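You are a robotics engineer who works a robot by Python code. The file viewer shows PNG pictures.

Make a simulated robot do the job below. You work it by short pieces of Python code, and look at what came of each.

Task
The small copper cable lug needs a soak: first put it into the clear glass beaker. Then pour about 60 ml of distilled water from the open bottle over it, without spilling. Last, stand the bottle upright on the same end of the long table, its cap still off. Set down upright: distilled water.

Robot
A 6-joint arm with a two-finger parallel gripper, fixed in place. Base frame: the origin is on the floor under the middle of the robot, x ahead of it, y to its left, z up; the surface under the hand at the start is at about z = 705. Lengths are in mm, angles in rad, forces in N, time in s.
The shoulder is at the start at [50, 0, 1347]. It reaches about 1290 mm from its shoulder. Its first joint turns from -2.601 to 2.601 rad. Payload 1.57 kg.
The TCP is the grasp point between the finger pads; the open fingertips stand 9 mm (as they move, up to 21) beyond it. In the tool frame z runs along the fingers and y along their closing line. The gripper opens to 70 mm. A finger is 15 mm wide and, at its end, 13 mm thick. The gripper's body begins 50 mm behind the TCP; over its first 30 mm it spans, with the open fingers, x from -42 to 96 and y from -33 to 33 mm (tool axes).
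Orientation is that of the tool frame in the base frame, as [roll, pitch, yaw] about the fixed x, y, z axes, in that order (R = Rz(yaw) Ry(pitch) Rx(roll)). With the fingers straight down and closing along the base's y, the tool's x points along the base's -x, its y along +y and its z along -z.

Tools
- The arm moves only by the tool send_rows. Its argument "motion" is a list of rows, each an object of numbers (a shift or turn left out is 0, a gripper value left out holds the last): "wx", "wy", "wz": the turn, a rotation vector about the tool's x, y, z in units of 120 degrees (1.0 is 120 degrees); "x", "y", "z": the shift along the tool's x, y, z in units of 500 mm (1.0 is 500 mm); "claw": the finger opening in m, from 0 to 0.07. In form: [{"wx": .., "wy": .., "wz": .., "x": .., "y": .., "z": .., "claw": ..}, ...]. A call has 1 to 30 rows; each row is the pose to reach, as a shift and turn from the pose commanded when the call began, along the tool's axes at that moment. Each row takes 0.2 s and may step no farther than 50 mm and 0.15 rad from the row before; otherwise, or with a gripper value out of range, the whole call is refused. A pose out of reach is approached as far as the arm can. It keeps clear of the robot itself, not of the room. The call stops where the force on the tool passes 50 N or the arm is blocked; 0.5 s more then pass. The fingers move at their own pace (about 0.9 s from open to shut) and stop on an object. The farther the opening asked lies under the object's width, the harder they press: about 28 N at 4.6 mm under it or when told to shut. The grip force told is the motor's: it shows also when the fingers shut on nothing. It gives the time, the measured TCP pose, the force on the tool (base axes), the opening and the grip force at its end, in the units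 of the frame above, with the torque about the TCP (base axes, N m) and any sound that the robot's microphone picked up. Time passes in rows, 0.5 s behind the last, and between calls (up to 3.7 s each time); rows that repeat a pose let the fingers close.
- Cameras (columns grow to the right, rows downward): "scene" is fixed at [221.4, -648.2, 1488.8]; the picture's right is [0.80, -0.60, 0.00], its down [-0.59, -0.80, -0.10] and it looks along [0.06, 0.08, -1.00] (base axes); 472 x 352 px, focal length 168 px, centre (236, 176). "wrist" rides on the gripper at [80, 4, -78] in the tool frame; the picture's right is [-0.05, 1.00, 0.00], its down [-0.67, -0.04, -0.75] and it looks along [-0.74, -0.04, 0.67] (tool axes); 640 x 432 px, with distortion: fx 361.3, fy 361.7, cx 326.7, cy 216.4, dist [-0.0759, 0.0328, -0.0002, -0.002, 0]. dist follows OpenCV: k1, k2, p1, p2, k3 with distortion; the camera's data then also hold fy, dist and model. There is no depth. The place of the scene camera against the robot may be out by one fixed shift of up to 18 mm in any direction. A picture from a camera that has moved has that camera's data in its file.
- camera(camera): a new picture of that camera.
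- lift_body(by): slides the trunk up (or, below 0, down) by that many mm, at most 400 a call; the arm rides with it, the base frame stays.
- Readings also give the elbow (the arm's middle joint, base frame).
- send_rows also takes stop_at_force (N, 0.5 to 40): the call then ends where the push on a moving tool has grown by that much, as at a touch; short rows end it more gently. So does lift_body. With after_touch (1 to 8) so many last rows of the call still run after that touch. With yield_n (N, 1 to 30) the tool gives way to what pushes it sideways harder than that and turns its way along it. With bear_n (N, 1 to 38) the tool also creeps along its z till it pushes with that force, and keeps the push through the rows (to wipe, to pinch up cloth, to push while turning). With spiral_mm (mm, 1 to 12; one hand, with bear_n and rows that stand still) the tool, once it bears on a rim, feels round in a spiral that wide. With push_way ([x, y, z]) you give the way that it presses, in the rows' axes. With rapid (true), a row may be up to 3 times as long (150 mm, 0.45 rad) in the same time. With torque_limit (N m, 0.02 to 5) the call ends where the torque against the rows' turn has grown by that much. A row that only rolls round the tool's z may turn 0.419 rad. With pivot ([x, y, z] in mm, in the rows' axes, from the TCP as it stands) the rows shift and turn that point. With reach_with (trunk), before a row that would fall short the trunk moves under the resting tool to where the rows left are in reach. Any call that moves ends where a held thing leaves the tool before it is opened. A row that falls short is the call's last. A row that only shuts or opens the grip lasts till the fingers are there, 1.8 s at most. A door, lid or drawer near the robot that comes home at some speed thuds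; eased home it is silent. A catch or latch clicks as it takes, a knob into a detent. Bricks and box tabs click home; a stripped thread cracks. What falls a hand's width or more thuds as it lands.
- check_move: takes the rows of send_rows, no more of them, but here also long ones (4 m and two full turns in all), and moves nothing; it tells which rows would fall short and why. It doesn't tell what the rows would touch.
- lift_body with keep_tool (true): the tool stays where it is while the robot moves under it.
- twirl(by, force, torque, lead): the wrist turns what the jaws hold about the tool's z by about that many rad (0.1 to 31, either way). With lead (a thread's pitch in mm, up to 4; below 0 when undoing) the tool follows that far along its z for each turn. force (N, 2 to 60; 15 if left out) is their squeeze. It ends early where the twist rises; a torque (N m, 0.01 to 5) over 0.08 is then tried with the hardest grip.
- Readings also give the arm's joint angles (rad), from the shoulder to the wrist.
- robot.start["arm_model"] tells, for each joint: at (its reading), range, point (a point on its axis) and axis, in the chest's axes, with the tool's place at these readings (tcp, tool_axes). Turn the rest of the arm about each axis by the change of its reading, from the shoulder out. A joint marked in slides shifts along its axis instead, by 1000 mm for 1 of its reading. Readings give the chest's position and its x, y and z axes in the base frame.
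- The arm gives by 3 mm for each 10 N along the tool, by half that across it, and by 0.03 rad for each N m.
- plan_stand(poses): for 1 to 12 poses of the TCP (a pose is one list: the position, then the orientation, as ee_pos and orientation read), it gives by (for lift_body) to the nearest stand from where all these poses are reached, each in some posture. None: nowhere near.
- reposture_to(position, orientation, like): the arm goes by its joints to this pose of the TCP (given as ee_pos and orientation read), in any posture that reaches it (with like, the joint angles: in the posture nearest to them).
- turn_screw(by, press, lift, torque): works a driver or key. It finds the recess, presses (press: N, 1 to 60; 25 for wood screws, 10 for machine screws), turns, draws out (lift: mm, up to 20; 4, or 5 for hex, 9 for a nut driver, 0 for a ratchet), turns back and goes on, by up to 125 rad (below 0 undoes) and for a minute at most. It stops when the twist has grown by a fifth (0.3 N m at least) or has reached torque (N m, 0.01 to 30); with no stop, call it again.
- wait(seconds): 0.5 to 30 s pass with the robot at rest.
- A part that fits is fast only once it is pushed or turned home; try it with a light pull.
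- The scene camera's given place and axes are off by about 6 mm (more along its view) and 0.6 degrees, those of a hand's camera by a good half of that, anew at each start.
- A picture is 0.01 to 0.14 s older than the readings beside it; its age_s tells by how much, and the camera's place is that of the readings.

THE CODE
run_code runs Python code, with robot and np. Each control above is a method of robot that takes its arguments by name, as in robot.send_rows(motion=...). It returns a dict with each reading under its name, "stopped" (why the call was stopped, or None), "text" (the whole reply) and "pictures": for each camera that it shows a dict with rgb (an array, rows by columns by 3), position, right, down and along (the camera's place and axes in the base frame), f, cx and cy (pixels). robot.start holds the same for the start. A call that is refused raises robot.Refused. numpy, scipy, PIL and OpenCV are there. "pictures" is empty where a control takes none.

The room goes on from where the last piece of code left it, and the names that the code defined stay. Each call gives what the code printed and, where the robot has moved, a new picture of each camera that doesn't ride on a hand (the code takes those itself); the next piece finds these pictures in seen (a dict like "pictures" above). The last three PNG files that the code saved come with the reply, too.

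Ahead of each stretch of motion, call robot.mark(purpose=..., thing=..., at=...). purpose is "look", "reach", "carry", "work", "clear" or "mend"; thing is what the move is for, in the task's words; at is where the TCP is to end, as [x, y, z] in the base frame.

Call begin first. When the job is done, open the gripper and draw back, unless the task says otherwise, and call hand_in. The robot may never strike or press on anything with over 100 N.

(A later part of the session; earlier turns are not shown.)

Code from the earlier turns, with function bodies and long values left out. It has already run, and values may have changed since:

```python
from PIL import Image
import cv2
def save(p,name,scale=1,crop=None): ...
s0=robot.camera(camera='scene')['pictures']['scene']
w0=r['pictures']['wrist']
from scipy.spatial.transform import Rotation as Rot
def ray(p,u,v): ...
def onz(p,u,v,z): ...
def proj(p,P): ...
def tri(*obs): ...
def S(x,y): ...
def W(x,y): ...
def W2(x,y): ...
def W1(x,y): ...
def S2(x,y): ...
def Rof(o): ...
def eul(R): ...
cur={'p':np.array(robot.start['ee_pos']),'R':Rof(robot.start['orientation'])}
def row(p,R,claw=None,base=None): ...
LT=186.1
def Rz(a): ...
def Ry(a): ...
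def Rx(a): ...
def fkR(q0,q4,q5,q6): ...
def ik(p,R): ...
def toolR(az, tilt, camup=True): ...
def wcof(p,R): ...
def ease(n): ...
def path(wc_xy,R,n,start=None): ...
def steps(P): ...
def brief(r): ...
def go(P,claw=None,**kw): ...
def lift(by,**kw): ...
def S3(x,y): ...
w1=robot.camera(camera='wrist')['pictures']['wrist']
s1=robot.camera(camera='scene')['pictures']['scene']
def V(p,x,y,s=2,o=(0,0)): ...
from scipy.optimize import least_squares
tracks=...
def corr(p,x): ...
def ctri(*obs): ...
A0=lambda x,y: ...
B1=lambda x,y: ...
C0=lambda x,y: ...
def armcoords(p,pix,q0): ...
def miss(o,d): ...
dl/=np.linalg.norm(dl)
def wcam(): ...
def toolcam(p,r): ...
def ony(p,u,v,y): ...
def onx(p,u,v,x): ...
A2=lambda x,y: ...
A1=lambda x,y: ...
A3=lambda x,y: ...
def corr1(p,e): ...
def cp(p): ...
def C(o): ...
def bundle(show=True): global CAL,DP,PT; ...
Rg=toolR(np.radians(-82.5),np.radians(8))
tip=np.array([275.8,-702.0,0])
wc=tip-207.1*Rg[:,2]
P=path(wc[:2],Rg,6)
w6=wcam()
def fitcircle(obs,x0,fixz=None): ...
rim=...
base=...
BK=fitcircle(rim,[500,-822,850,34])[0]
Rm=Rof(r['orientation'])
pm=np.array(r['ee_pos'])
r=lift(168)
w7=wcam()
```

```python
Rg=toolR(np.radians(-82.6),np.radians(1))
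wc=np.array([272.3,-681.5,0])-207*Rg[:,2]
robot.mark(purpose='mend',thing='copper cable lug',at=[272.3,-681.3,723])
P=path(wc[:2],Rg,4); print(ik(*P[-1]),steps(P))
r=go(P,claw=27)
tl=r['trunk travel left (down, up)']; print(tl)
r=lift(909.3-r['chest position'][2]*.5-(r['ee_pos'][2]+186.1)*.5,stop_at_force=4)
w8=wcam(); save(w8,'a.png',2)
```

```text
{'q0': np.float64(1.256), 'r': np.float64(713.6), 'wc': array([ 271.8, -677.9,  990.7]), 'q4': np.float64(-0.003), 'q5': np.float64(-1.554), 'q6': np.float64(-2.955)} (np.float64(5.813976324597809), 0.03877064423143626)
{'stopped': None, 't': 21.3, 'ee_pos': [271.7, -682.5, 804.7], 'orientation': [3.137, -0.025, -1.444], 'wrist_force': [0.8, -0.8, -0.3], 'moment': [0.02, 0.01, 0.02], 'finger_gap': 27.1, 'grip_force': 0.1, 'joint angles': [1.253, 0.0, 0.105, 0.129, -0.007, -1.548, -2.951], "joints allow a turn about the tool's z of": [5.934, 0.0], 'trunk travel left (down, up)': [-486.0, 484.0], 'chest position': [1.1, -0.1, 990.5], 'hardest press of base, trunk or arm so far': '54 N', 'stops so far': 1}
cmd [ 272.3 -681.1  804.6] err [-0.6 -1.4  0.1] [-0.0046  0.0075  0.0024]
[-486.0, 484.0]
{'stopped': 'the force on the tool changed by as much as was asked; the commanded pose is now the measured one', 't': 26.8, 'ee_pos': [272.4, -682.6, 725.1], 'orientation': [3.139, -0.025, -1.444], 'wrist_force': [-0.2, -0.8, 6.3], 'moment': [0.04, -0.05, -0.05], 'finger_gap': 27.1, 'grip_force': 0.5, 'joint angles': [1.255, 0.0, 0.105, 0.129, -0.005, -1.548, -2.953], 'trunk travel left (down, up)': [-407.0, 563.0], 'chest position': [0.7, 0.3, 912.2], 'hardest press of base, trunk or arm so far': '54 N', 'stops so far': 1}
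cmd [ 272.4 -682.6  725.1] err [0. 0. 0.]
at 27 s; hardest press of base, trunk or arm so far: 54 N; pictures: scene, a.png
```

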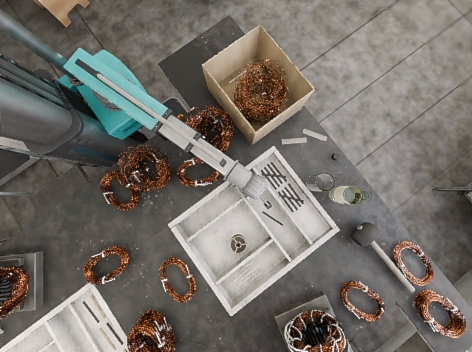

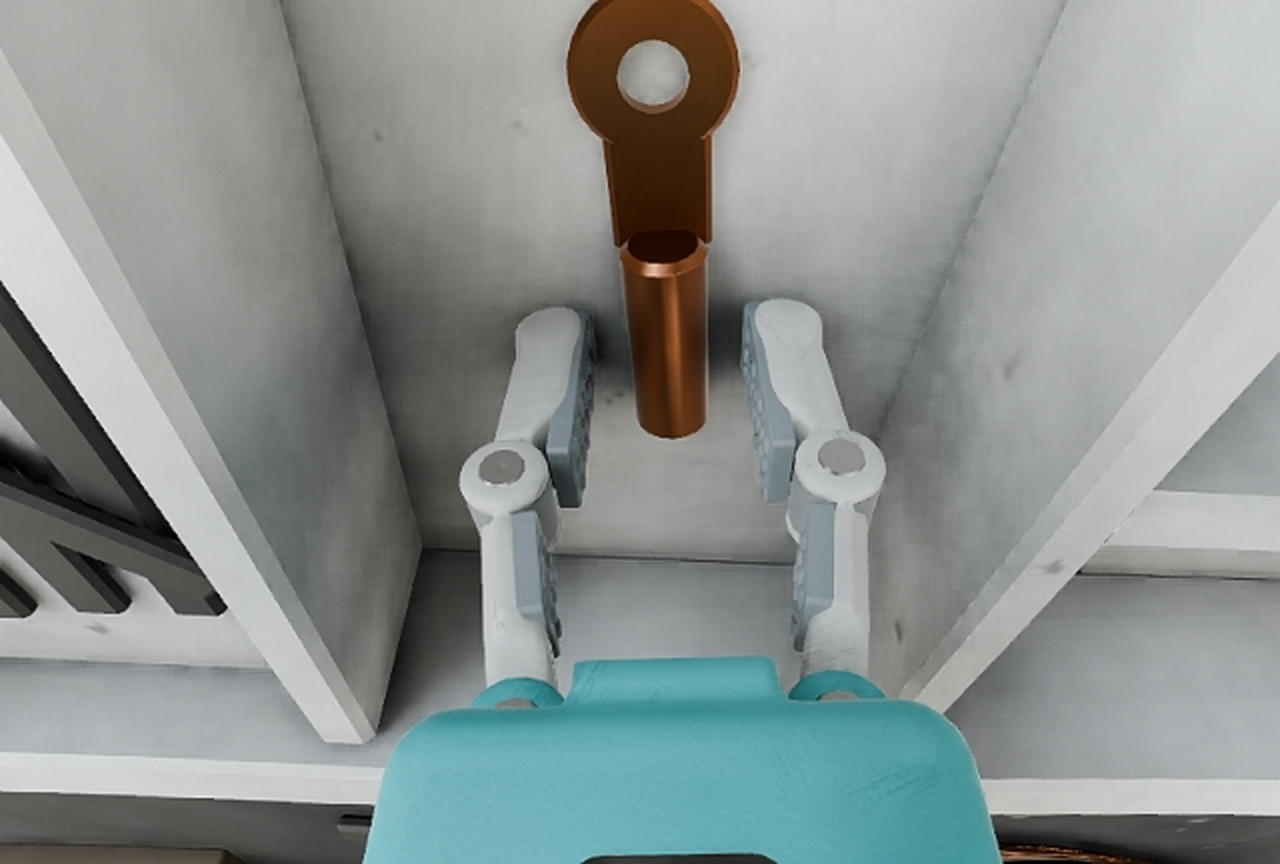

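```python
cur['R']=Rof(r['orientation'])
r=lift(1.0)
wc=wcof(cur['p'],cur['R'])+np.array([0.45,-3.5,0])
P=path(wc[:2],cur['R'],2)
r=go(P+[P[-1]],claw=[23,23,0])
w9=wcam()
robot.mark(purpose='carry',thing='copper cable lug',at=[float(BK[0]),float(BK[1]),845])
r=lift(14)
w10=wcam()
im=np.concatenate([w['rgb'][0:300,240:440] for w in (w6,w9,w10)],1); save({'rgb':im},'a.png',2.7)
```

```text
{'stopped': None, 't': 27.2, 'ee_pos': [270.4, -682.2, 724.5], 'orientation': [3.139, -0.025, -1.444], 'wrist_force': [0.8, 0.1, 0.3], 'moment': [-0.02, 0.01, 0.01], 'finger_gap': 27.1, 'grip_force': 0.1, 'joint angles': [1.255, 0.0, 0.105, 0.129, -0.007, -1.548, -2.953], 'trunk travel left (down, up)': [-408.0, 562.0], 'chest position': [0.6, -1.4, 912.5], 'hardest press of base, trunk or arm so far': '54 N', 'stops so far': 1}
cmd [ 272.4 -682.6  726.1] err [-2.   0.4 -1.6]
{'stopped': None, 't': 28.3, 'ee_pos': [272.8, -687.2, 726.4], 'orientation': [3.137, -0.025, -1.444], 'wrist_force': [0.4, 0.4, -0.1], 'moment': [0.0, 0.03, -0.01], 'finger_gap': 14.0, 'grip_force': 28.0, 'joint angles': [1.255, 0.0, 0.106, 0.131, -0.007, -1.548, -2.953], "joints allow a turn about the tool's z of": [5.934, 0.0], 'trunk travel left (down, up)': [-408.0, 562.0], 'chest position': [0.7, -1.5, 912.6], 'hardest press of base, trunk or arm so far': '54 N', 'stops so far': 1}
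cmd [ 272.8 -686.1  726.1] err [-0.  -1.1  0.3] [-0.002  0.     0.   ]
{'stopped': None, 't': 29.2, 'ee_pos': [272.0, -686.9, 740.5], 'orientation': [3.137, -0.025, -1.444], 'wrist_force': [-0.1, 0.0, -0.2], 'moment': [-0.02, 0.0, 0.0], 'finger_gap': 14.0, 'grip_force': 27.5, 'joint angles': [1.255, 0.0, 0.106, 0.131, -0.007, -1.548, -2.953], 'trunk travel left (down, up)': [-422.0, 548.0], 'chest position': [-0.1, 0.1, 926.5], 'hardest press of base, trunk or arm so far': '54 N', 'stops so far': 1}
cmd [ 272.8 -686.1  740.1] err [-0.8 -0.8  0.4]
at 29 s; hardest press of base, trunk or arm so far: 54 N; pictures: scene, a.png
```

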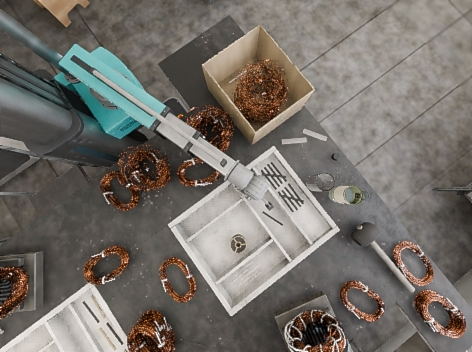

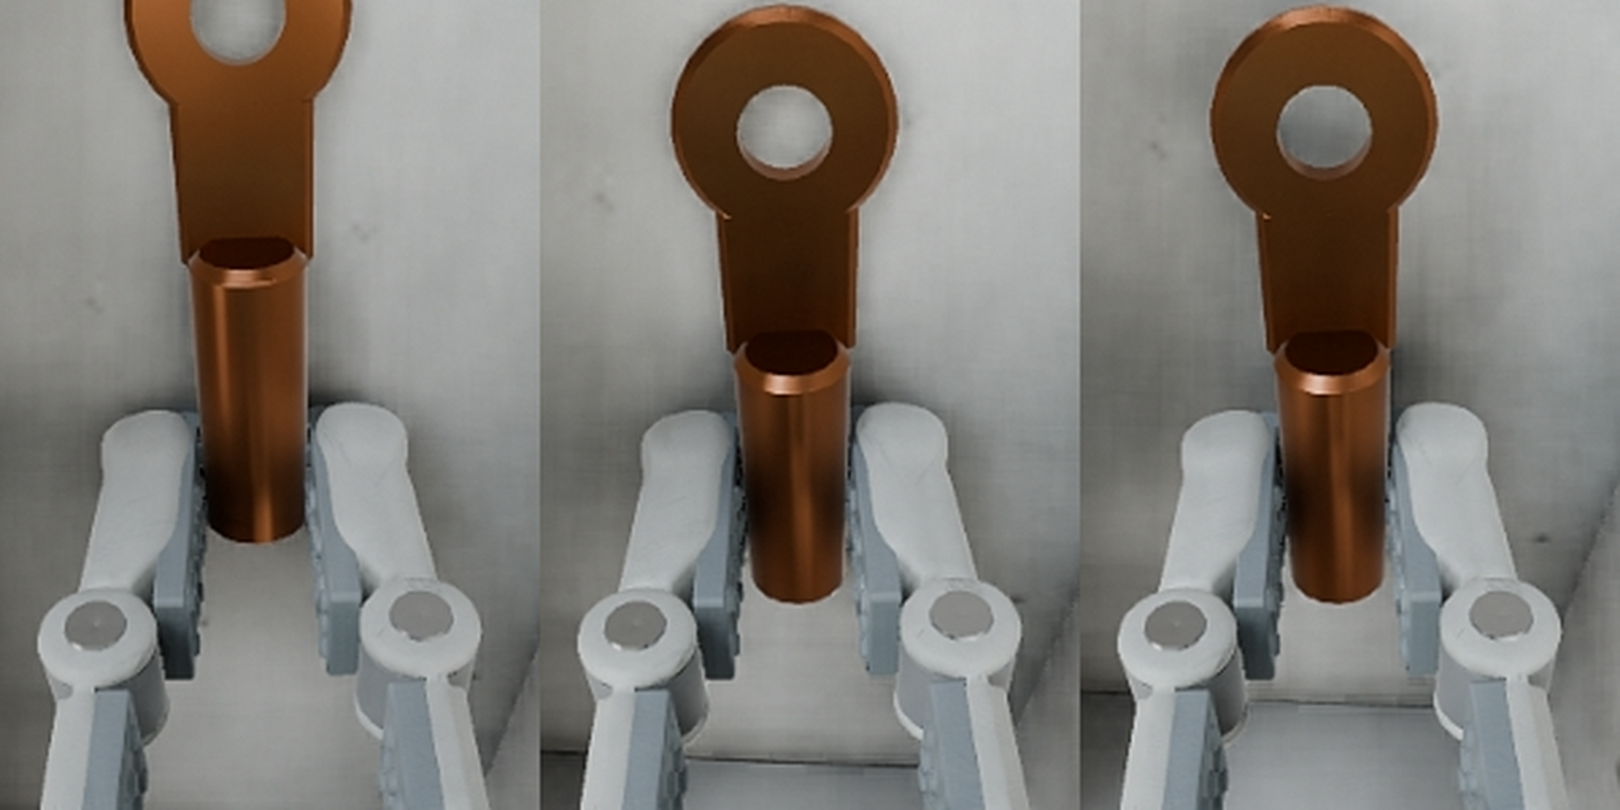

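```python
def boxpts(x,y,z,st=2.5):
    g=[np.linspace(a,b,max(2,int(abs(b-a)/st)+1)) for a,b in (x,y,z)]
    Q=np.stack(np.meshgrid(*g,indexing='ij'),-1); m=np.ones(Q.shape[:3],bool); m[1:-1,1:-1,1:-1]=False
    return Q[m]
def knz(gap): return float(np.interp(gap,[0,14,29.5,50,62,69.6],[-16.5,-15.8,-17,-21,-25,-28.3]))
def fingers(gap):
    h=gap/2;kz=knz(gap);L=[]
    L.append(boxpts((-7.5,7.5),(h,h+13),(kz+3,kz+37)))
    L.append(np.array([[x,h+10+6.3*np.cos(a),kz+6.3*np.sin(a)] for x in(-9,-4,4,9) for a in np.linspace(0,6.28,16)]))
    L.append(np.array([[x,(h+10)*(1-s)+17*s+dy,kz*(1-s)-50*s] for x in(-8,0,8) for dy in(-7,0,6) for s in np.linspace(0,1,16)]))
    L=np.concatenate(L); return np.concatenate([L,L*[1,-1,1]])
BODY=np.concatenate([boxpts((-11,11),(-24,24),(-52,-45)),boxpts((-20,20),(-31,31),(-110,-51)),boxpts((-42,-20),(-23,23),(-85,-50)),boxpts((65,100),(-15,23),(-105,-62))])
LUG=np.array([[x,7.1*np.cos(a),14.3+7.1*np.sin(a)] for x in np.linspace(-20,20,9) for a in np.linspace(0,6.28,14)]+[[41.8+11.8*np.cos(a),11.8*np.sin(a),z] for z in(19.3,22.6) for a in np.linspace(0,6.28,24)])
def bkclear(Q,ri=32.3,ro=35,top=853.3):
    rr=np.hypot(Q[:,0],Q[:,1]); dr=np.maximum(np.maximum(ri-rr,rr-ro),0); dz=np.maximum(Q[:,2]-top,0)
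    return np.hypot(dr,dz).min()
F=np.concatenate([fingers(19),BODY])
for be in (35,40,45,50,55,60):
    R=toolR(np.pi,-np.radians(be)); best=None
    for dx in np.arange(-25,15,1.):
        Lq=LUG@R.T+[dx,0,0]; c=32.3-np.hypot(Lq[:,0],Lq[:,1]).max()
        if c<2.5: continue
        z=900
        while bkclear(F@R.T+[dx,0,z-1])>2.5: z-=1
        if best is None or z<best[1]: best=(dx,z,round(c,1),round(z+Lq[:,2].min()-760,1))
    print(be,best)
r=lift(125)
w11=wcam(); save(w11,'a.png',1.5)
```

```text
35 None
40 (np.float64(0.0), 849, np.float64(3.2), np.float64(37.2))
45 (np.float64(-1.0), 852, np.float64(4.0), np.float64(38.1))
50 (np.float64(-3.0), 854, np.float64(6.1), np.float64(38.4))
55 (np.float64(-4.0), 856, np.float64(7.3), np.float64(39.1))
60 (np.float64(-4.0), 857, np.float64(7.8), np.float64(39.3))
{'stopped': None, 't': 31.1, 'ee_pos': [273.1, -686.5, 865.2], 'orientation': [3.137, -0.025, -1.444], 'wrist_force': [0.2, 0.2, -0.9], 'moment': [0.03, 0.01, -0.04], 'finger_gap': 14.0, 'grip_force': 27.6, 'joint angles': [1.255, 0.0, 0.106, 0.131, -0.007, -1.548, -2.953], 'trunk travel left (down, up)': [-547.0, 423.0], 'chest position': [-0.3, 0.1, 1050.4], 'hardest press of base, trunk or arm so far': '54 N', 'stops so far': 1}
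cmd [ 272.8 -686.1  865.1] err [ 0.3 -0.4  0.1]
at 31 s; hardest press of base, trunk or arm so far: 54 N; pictures: scene, a.png
```

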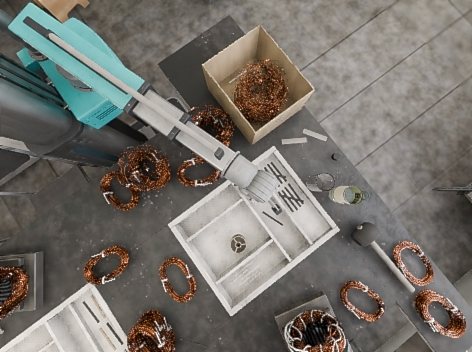

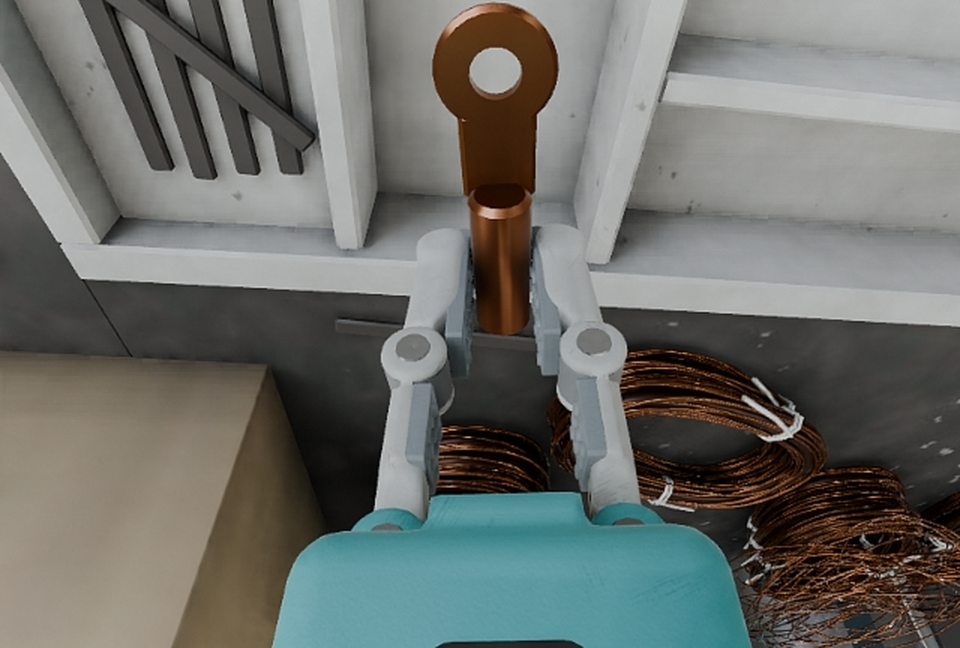

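```python
def path2(wc_xy,R,n,fr=lambda s:s,ft=lambda s:s,start=None):
    b=start or cur
    w0_=wcof(b['p'],b['R']); w1_=np.array([wc_xy[0],wc_xy[1],w0_[2]])
    rv=Rot.from_matrix(b['R'].T@R).as_rotvec(); out=[]
    for s in ease(n):
        Rs=b['R']@Rot.from_rotvec(rv*fr(s)).as_matrix(); out.append((w0_+(w1_-w0_)*ft(s)+LT*Rs[:,2],Rs))
    return out
Rb=toolR(np.pi,-np.radians(50)); pb=np.array([BK[0]-3+0.4,BK[1]+0.2,855])
P=path2(wcof(pb,Rb)[:2],Rb,22,ft=lambda s:s**1.3); print(steps(P),ik(*P[-1]))
ALL=np.concatenate([fingers(14),BODY,LUG])
cl=[round(bkclear(ALL@R.T+p-[BK[0],BK[1],0]),0) for p,R in P]; print(cl)
ck=robot.check_move(motion=[row(p,R) for p,R in P])['text']; print(ck)
if min(cl)>14 and ck.startswith('every'):
    robot.mark(purpose='carry',thing='copper cable lug',at=pb.tolist())
    r=go(P)
    w12=wcam(); save(w12,'a.png',2)
    s12=robot.camera(camera='scene')['pictures']['scene']; save(s12,'b.png',10,(270,140,380,225))
```

```text
(np.float64(19.78964050224092), 0.11605477791636003) {'q0': np.float64(1.216), 'r': np.float64(878.1), 'wc': array([ 355.4, -823. , 1051.1]), 'q4': np.float64(0.841), 'q5': np.float64(-1.302), 'q6': np.float64(-1.337)}
[np.float64(186.0), np.float64(186.0), np.float64(186.0), np.float64(186.0), np.float64(180.0), np.float64(173.0), np.float64(164.0), np.float64(154.0), np.float64(142.0), np.float64(126.0), np.float64(109.0), np.float64(92.0), np.float64(76.0), np.float64(61.0), np.float64(49.0), np.float64(36.0), np.float64(26.0), np.float64(20.0), np.float64(17.0), np.float64(19.0), np.float64(22.0), np.float64(26.0)]
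every row is in reach
{'stopped': None, 't': 35.9, 'ee_pos': [497.8, -823.0, 933.0], 'orientation': [3.14, 0.869, 3.138], 'wrist_force': [0.0, -0.4, -0.9], 'moment': [-0.01, -0.01, -0.03], 'finger_gap': 14.0, 'grip_force': 28.2, 'joint angles': [1.215, 0.0, 0.188, 0.209, 0.836, -1.3, -1.333], "joints allow a turn about the tool's z of": [4.189, -1.571], 'trunk travel left (down, up)': [-547.0, 423.0], 'chest position': [-0.3, -1.1, 1052.2], 'hardest press of base, trunk or arm so far': '54 N', 'stops so far': 1}
cmd [ 498.  -823.   931.5] err [-0.2  0.   1.5] [0.0012 0.0037 0.0023]
at 36 s; hardest press of base, trunk or arm so far: 54 N; pictures: scene, a.png, b.png
```

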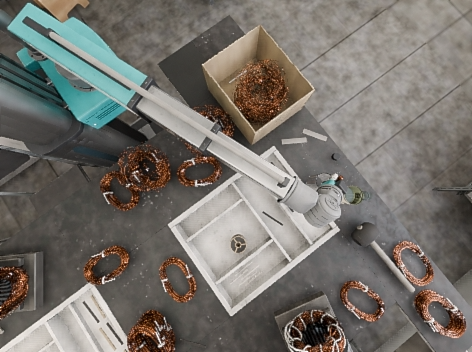

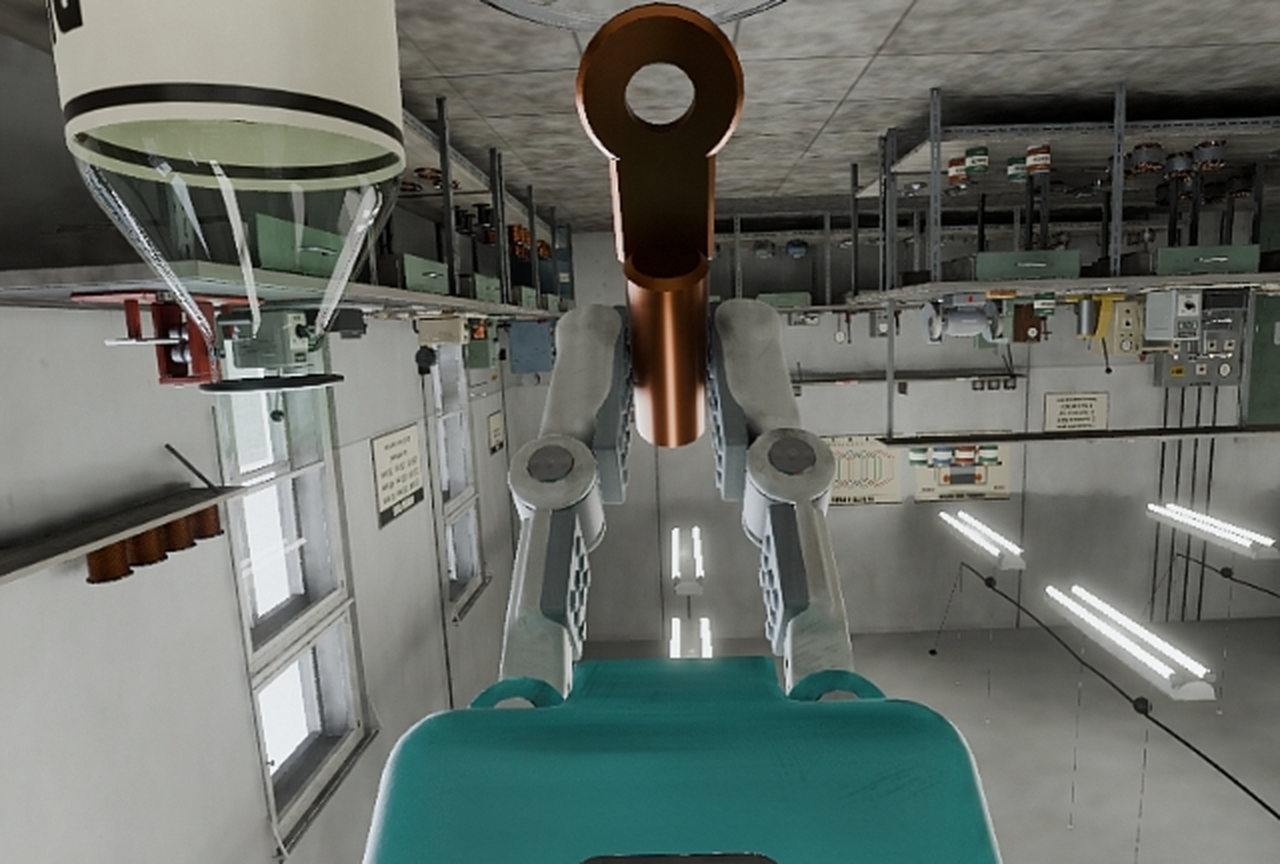

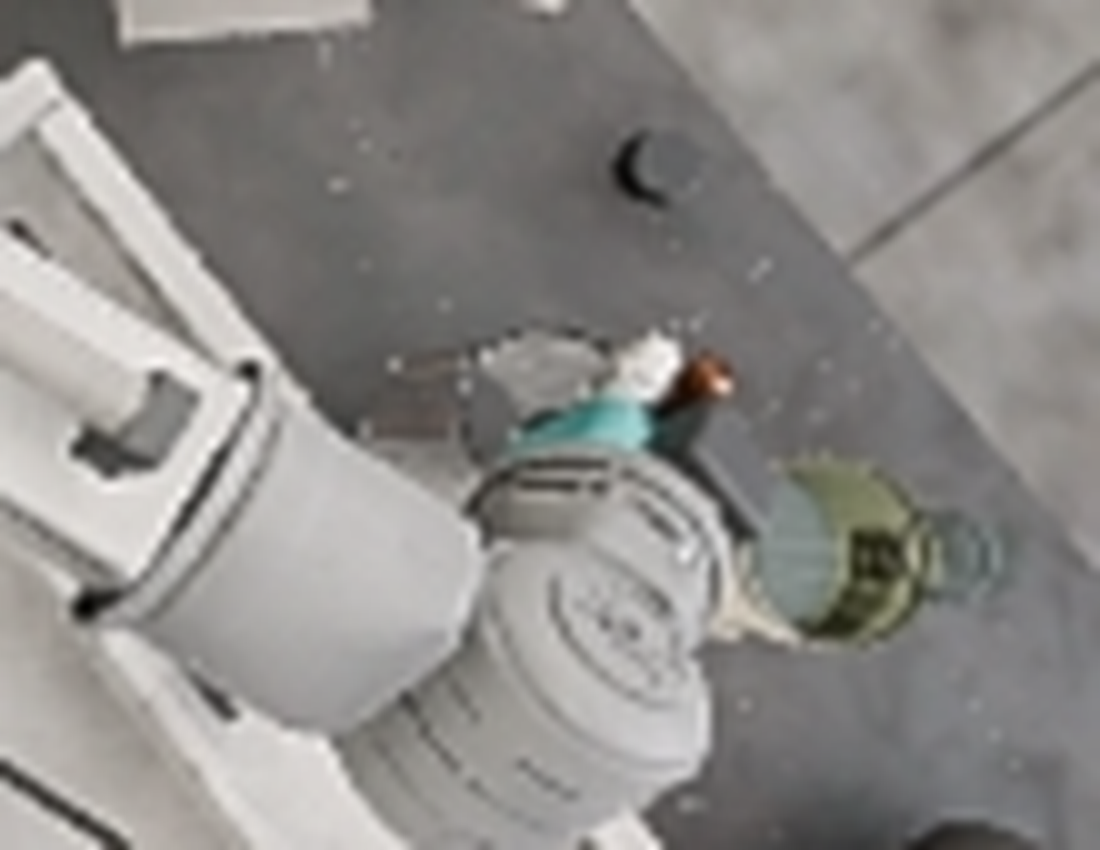

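```python
def circ(c,rad,z,n=72): return np.array([[c[0]+rad*np.cos(a),c[1]+rad*np.sin(a),z] for a in np.linspace(0,2*np.pi,n)])
def overlay(p,sets,name,s=2,crop=None,flip=False,cam=None):
    im=Image.fromarray(np.asarray(p['rgb']).astype(np.uint8)); o=np.zeros(2)
    if crop: im=im.crop(crop); o=np.array(crop[:2])
    a=np.array(im.resize((int(im.width*s),int(im.height*s)),Image.LANCZOS))
    cols=[(255,0,0),(0,255,0),(0,120,255),(255,255,0),(255,0,255)]
    for i,Q in enumerate(sets):
        for u in (proj(cam or cp(p),Q)+.5-o)*s:
            if np.abs(u).max()<5000: cv2.circle(a,(int(round(u[0])),int(round(u[1]))),1,cols[i%5],-1)
    Image.fromarray(a[::-1,::-1] if flip else a).save(name)
r=lift(-21)
w13=wcam(); overlay(w13,[circ(BK,BK[3],BK[2])],'a.png',2); save(w13,'b.png',5,(170,0,460,110))
```

```text
{'stopped': None, 't': 36.8, 'ee_pos': [497.9, -823.1, 910.9], 'orientation': [-3.141, 0.869, 3.139], 'wrist_force': [-1.2, -0.8, 0.1], 'moment': [0.04, -0.01, 0.01], 'finger_gap': 14.0, 'grip_force': 28.0, 'joint angles': [1.215, 0.0, 0.188, 0.209, 0.836, -1.299, -1.333], 'trunk travel left (down, up)': [-526.0, 444.0], 'chest position': [0.9, 0.5, 1031.8], 'hardest press of base, trunk or arm so far': '54 N', 'stops so far': 1}
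cmd [ 498.  -823.   910.5] err [-0.1 -0.1  0.4]
at 37 s; hardest press of base, trunk or arm so far: 54 N; pictures: scene, a.png, b.png
```

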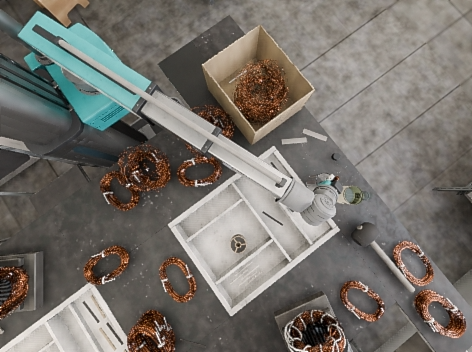

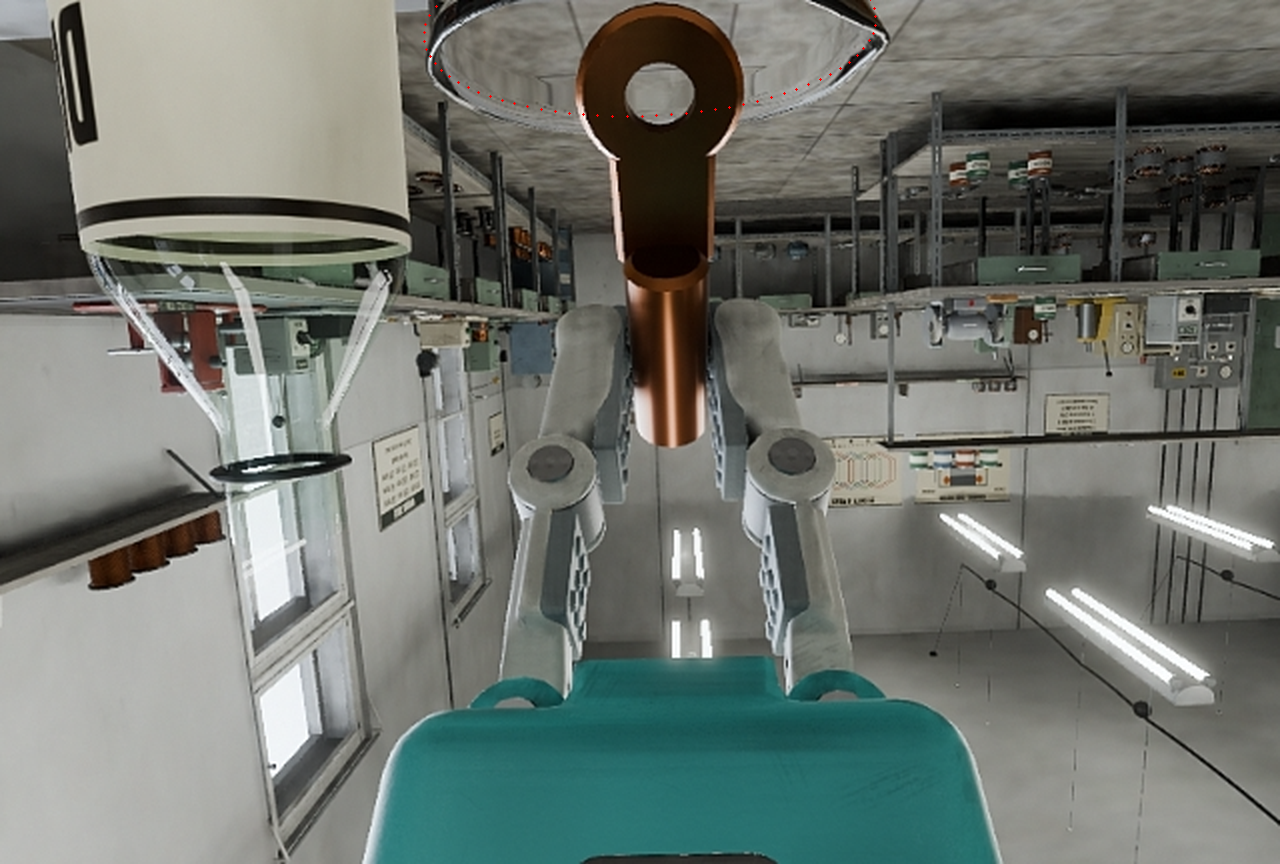

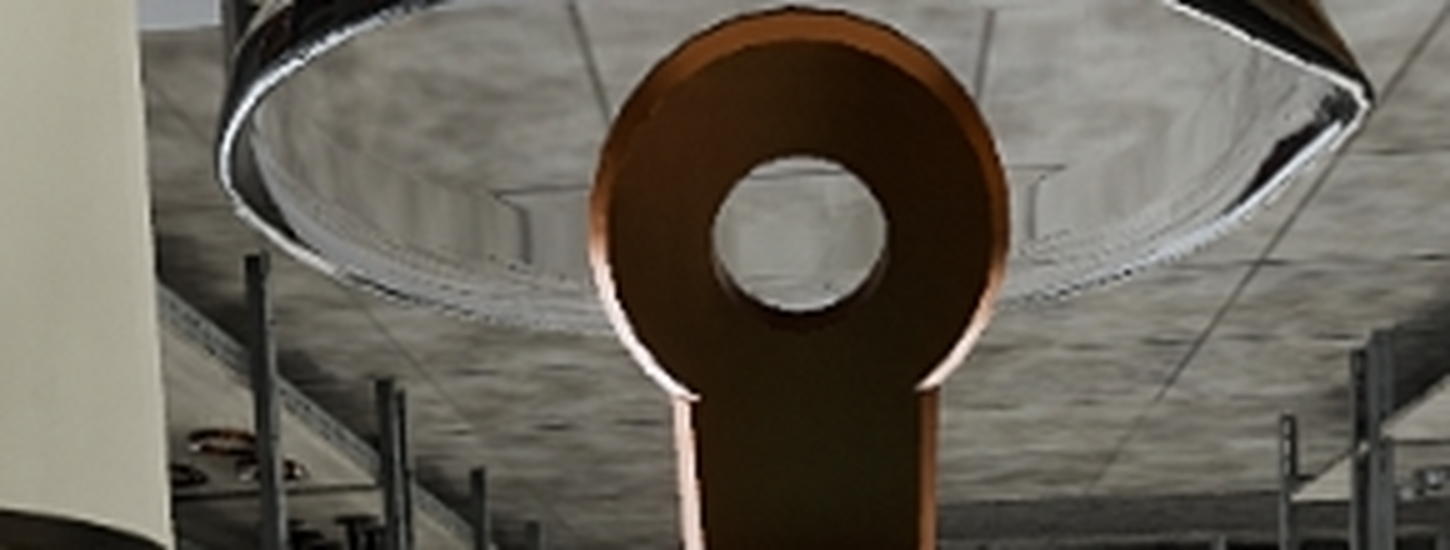

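```python
def fitring(groups,x0,prior=None):
    # groups: list of (pic, pixel array); least pixel distance to the projected circle
    def f(x):
        res=[]
        for p,uv in groups:
            Q=proj(cp(p),circ(x,x[3],x[2],361))
            for u in uv:
                i=np.argmin(np.linalg.norm(Q[:-1]-u,axis=1)); t=Q[i+1]-Q[i]; t/=np.linalg.norm(t); e=u-Q[i]
                res.append(e[0]*t[1]-e[1]*t[0])
        if prior: res+=prior(x)
        return res
    s=least_squares(f,x0,diff_step=1e-5); return s.x.round(1),np.round(s.fun,1)
def G(p,pts,s=2,o=(0,0)): return (p,np.array([V(p,*q,s,o)[1:] for q in pts]))
g13=G(w13,[(420,0),(310,52),(250,100),(226,160),(245,212),(340,275),(500,322),(600,333),(1010,308),(1130,268)],5,(170,0))
g12=G(w12,[(485,2),(530,18),(575,28),(740,18),(780,2)])
g1=(w1,np.array([o[1:] for o in rim[:10]])); g0=(w0,np.array([o[1:] for o in rim[10:]]))
print(fitring([g13,g12],BK)); BK,e=fitring([g13,g12,g1,g0],BK); print(BK,e)
Rm=Rof(r['orientation']); pm=np.array(r['ee_pos'])
Lw=LUG@Rm.T+pm; print(Lw.min(0),Lw.max(0),np.hypot(Lw[:,0]-BK[0],Lw[:,1]-BK[1]).max())
overlay(w13,[circ(BK,BK[3],BK[2]),Lw],'a.png',3,(150,0,500,260))
```

```text
(array([ 502.5, -823.3,  856.5,   34.1]), array([ 0.2,  0.2, -0.3, -0.2, -0.2,  0.2, -0.6, -0.4, -0.2,  1.5,  0.4,
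        0.8,  0.3, -0.9, -0.4]))
[ 499.  -822.7  857.8   33.6] [ 0.5  0.4 -0.1  0.1  0.1  0.5 -0.2  0.   0.7  2.6 -0.7 -0.3 -0.7 -1.3
 -0.5 -0.2 -0.4  0.2  1.1  0.4 -0.5 -0.4 -0.5 -0.3  0.3 -0.4 -1.7 -1.3
 -1.6  0.5  0.4  0.3  0.6]
[ 478.03540099 -834.86007844  855.37620821] [ 527.11711546 -811.30791741  921.49302239] 28.119584037311864
at 37 s; hardest press of base, trunk or arm so far: 54 N; pictures: a.png
```

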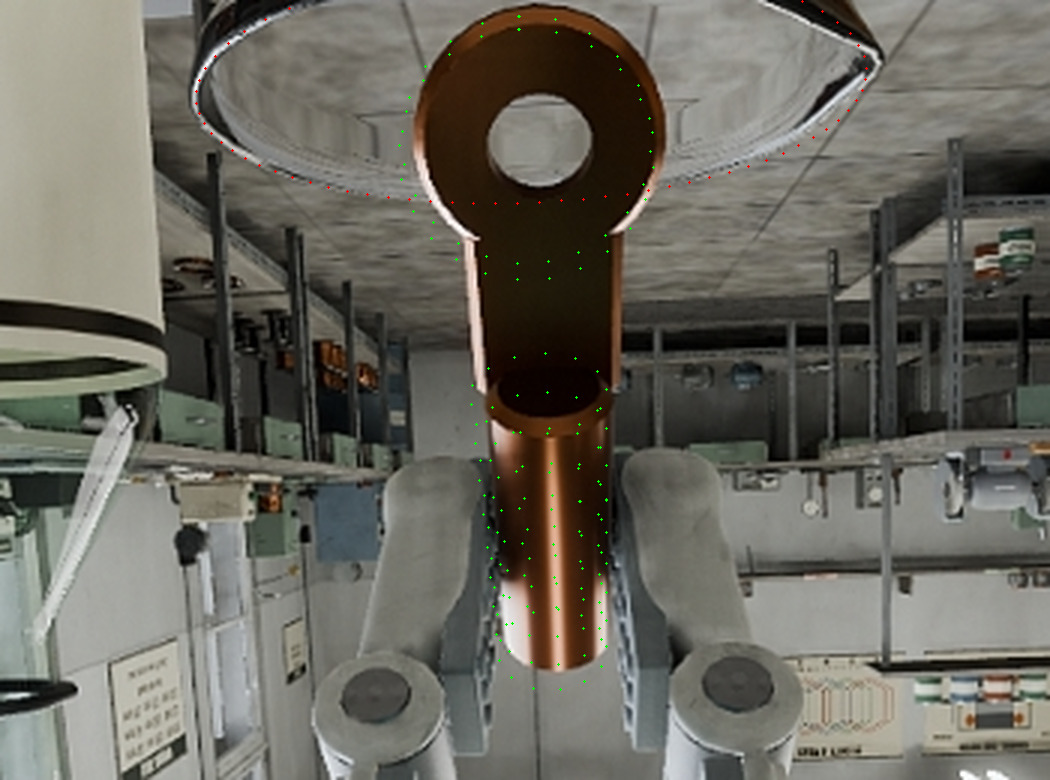

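```python
r=lift(-51.5,stop_at_force=2)
w14=wcam(); overlay(w14,[circ(BK,BK[3],BK[2])],'a.png',2,flip=True)
Rm=Rof(r['orientation']); pm=np.array(r['ee_pos'])
for g in (14,18,20): print(g,bkclear(np.concatenate([fingers(g),BODY])@Rm.T+pm-[500,-823,0],31.3,34.5,858))
```

```text
{'stopped': None, 't': 40.5, 'ee_pos': [498.9, -823.6, 860.7], 'orientation': [-3.141, 0.869, 3.139], 'wrist_force': [-0.1, -0.3, -0.5], 'moment': [-0.01, -0.02, 0.05], 'finger_gap': 14.0, 'grip_force': 28.3, 'joint angles': [1.215, 0.0, 0.188, 0.209, 0.836, -1.299, -1.333], 'trunk travel left (down, up)': [-474.0, 496.0], 'chest position': [0.1, 0.3, 980.1], 'hardest press of base, trunk or arm so far': '54 N', 'stops so far': 1}
cmd [ 498. -823.  859.] err [ 0.9 -0.6  1.7]
14 2.6297715822101217
18 1.316146254546375
20 0.630830674786786
at 41 s; hardest press of base, trunk or arm so far: 54 N; pictures: scene, a.png
```

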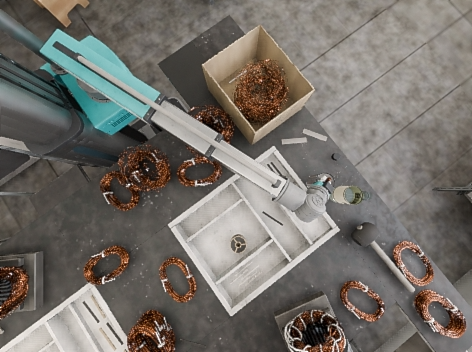

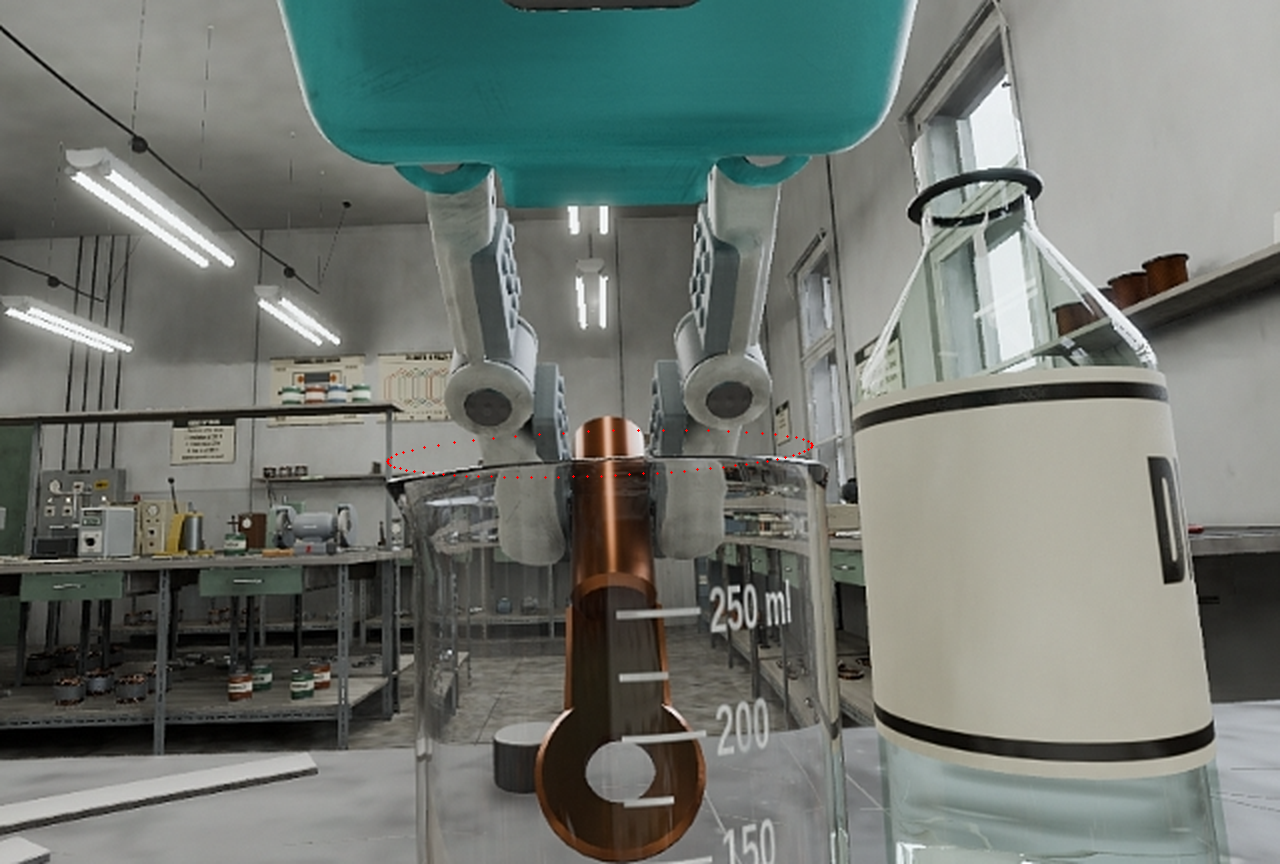

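```python
r14=r
robot.mark(purpose='clear',thing='copper cable lug',at=[498,-823,900])
r=go([(cur['p'],cur['R'])],claw=18.5)
w15=wcam(); overlay(w15,[],'a.png',2,flip=True)
for w in (w12,w13,w14,w15): print(w['position'],w['along'],w['right'])
s15=robot.camera(camera='scene')['pictures']['scene']; save(s15,'b.png',10,(270,140,380,225))
```

```text
{'stopped': None, 't': 41.1, 'ee_pos': [498.9, -823.7, 860.6], 'orientation': [-3.141, 0.867, 3.139], 'wrist_force': [0.5, -0.1, 0.4], 'mean force': [-0.12, -0.03, -0.14], 'moment': [-0.02, 0.02, 0.01], 'finger_gap': 18.1, 'grip_force': 0.1, 'joint angles': [1.213, 0.0, 0.188, 0.209, 0.836, -1.299, -1.333], "joints allow a turn about the tool's z of": [4.189, -1.571], 'trunk travel left (down, up)': [-474.0, 496.0], 'chest position': [0.1, 0.3, 980.1], 'hardest press of base, trunk or arm so far': '54 N', 'stops so far': 1}
cmd [ 498. -823.  859.] err [ 0.9 -0.7  1.6] [0.0026 0.0057 0.0017]
[ 386.8 -817.6  921.2] [ 0.9898 -0.0415  0.136 ] [0.0364 0.9986 0.04  ]
[ 387.3 -818.1  900.3] [ 0.9896 -0.0421  0.1374] [0.0371 0.9985 0.0395]
[ 387.2 -819.9  849.2] [ 0.9898 -0.0423  0.1358] [0.0371 0.9985 0.0399]
[ 387.3 -820.   849.2] [ 0.9899 -0.0423  0.135 ] [0.0371 0.9985 0.0399]
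at 41 s; hardest press of base, trunk or arm so far: 54 N; pictures: scene, a.png, b.png
```

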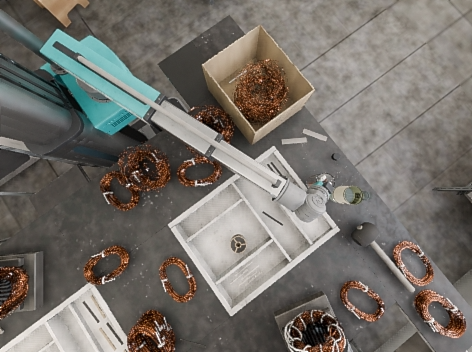

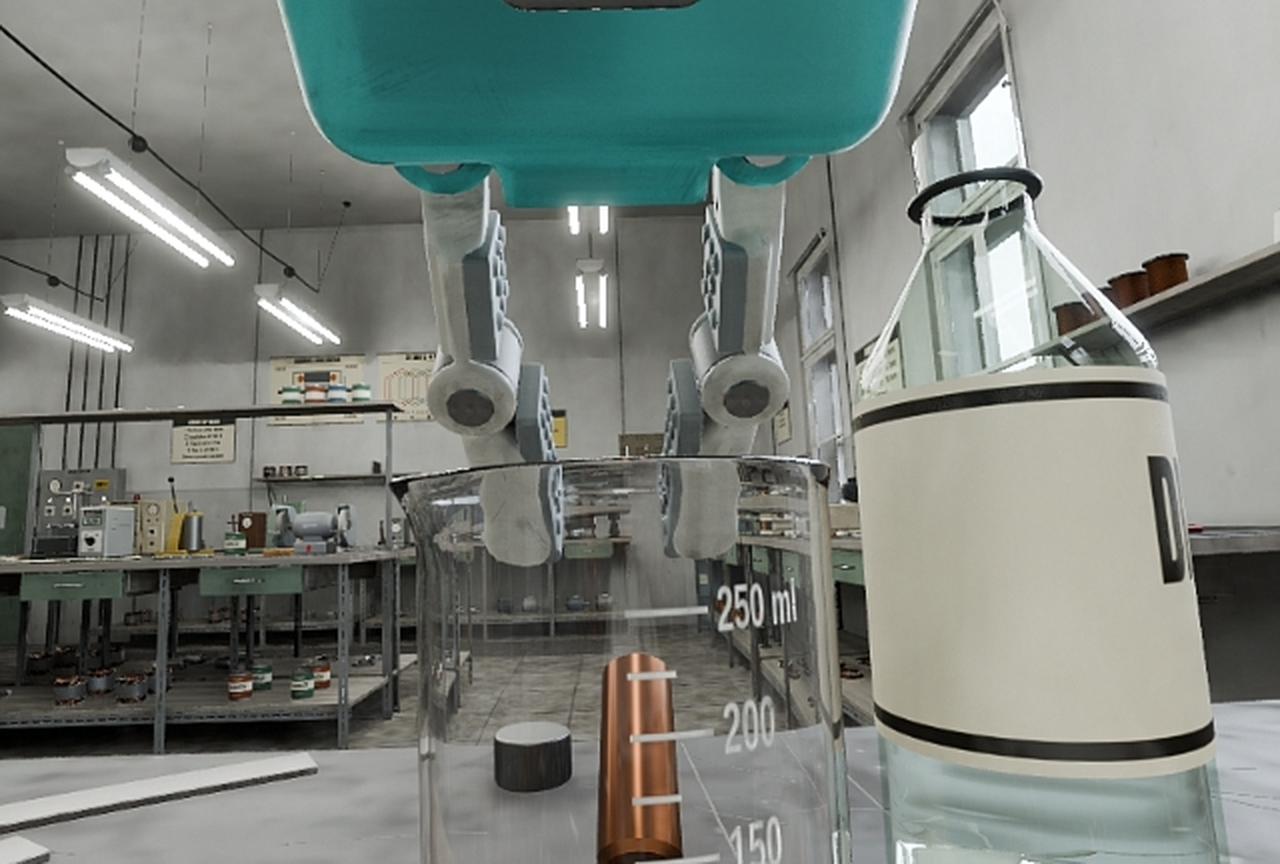

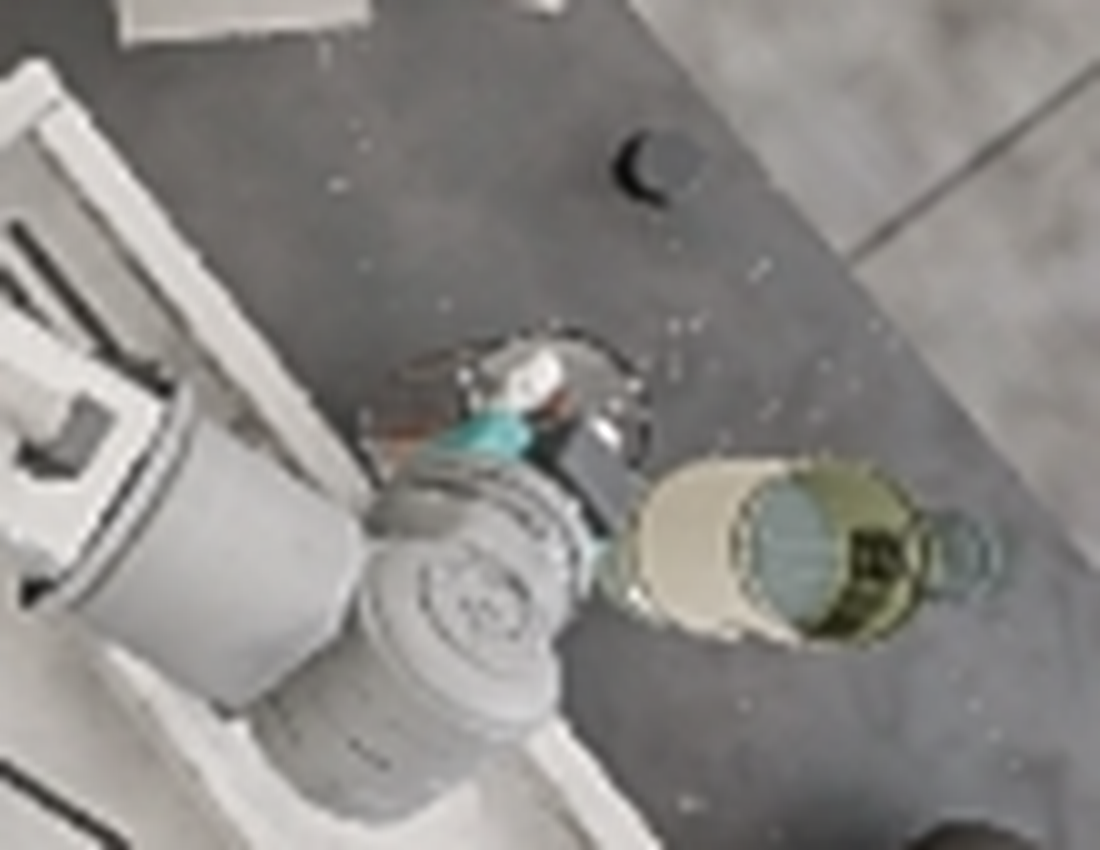

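```python
save(w12,'a.png',5,(10,20,230,240)); save(w13,'b.png',5,(20,80,240,290)); save(w14,'c.png',3.5,(10,0,240,390))
```

```text
at 41 s; hardest press of base, trunk or arm so far: 54 N; pictures: a.png, b.png, c.png
```

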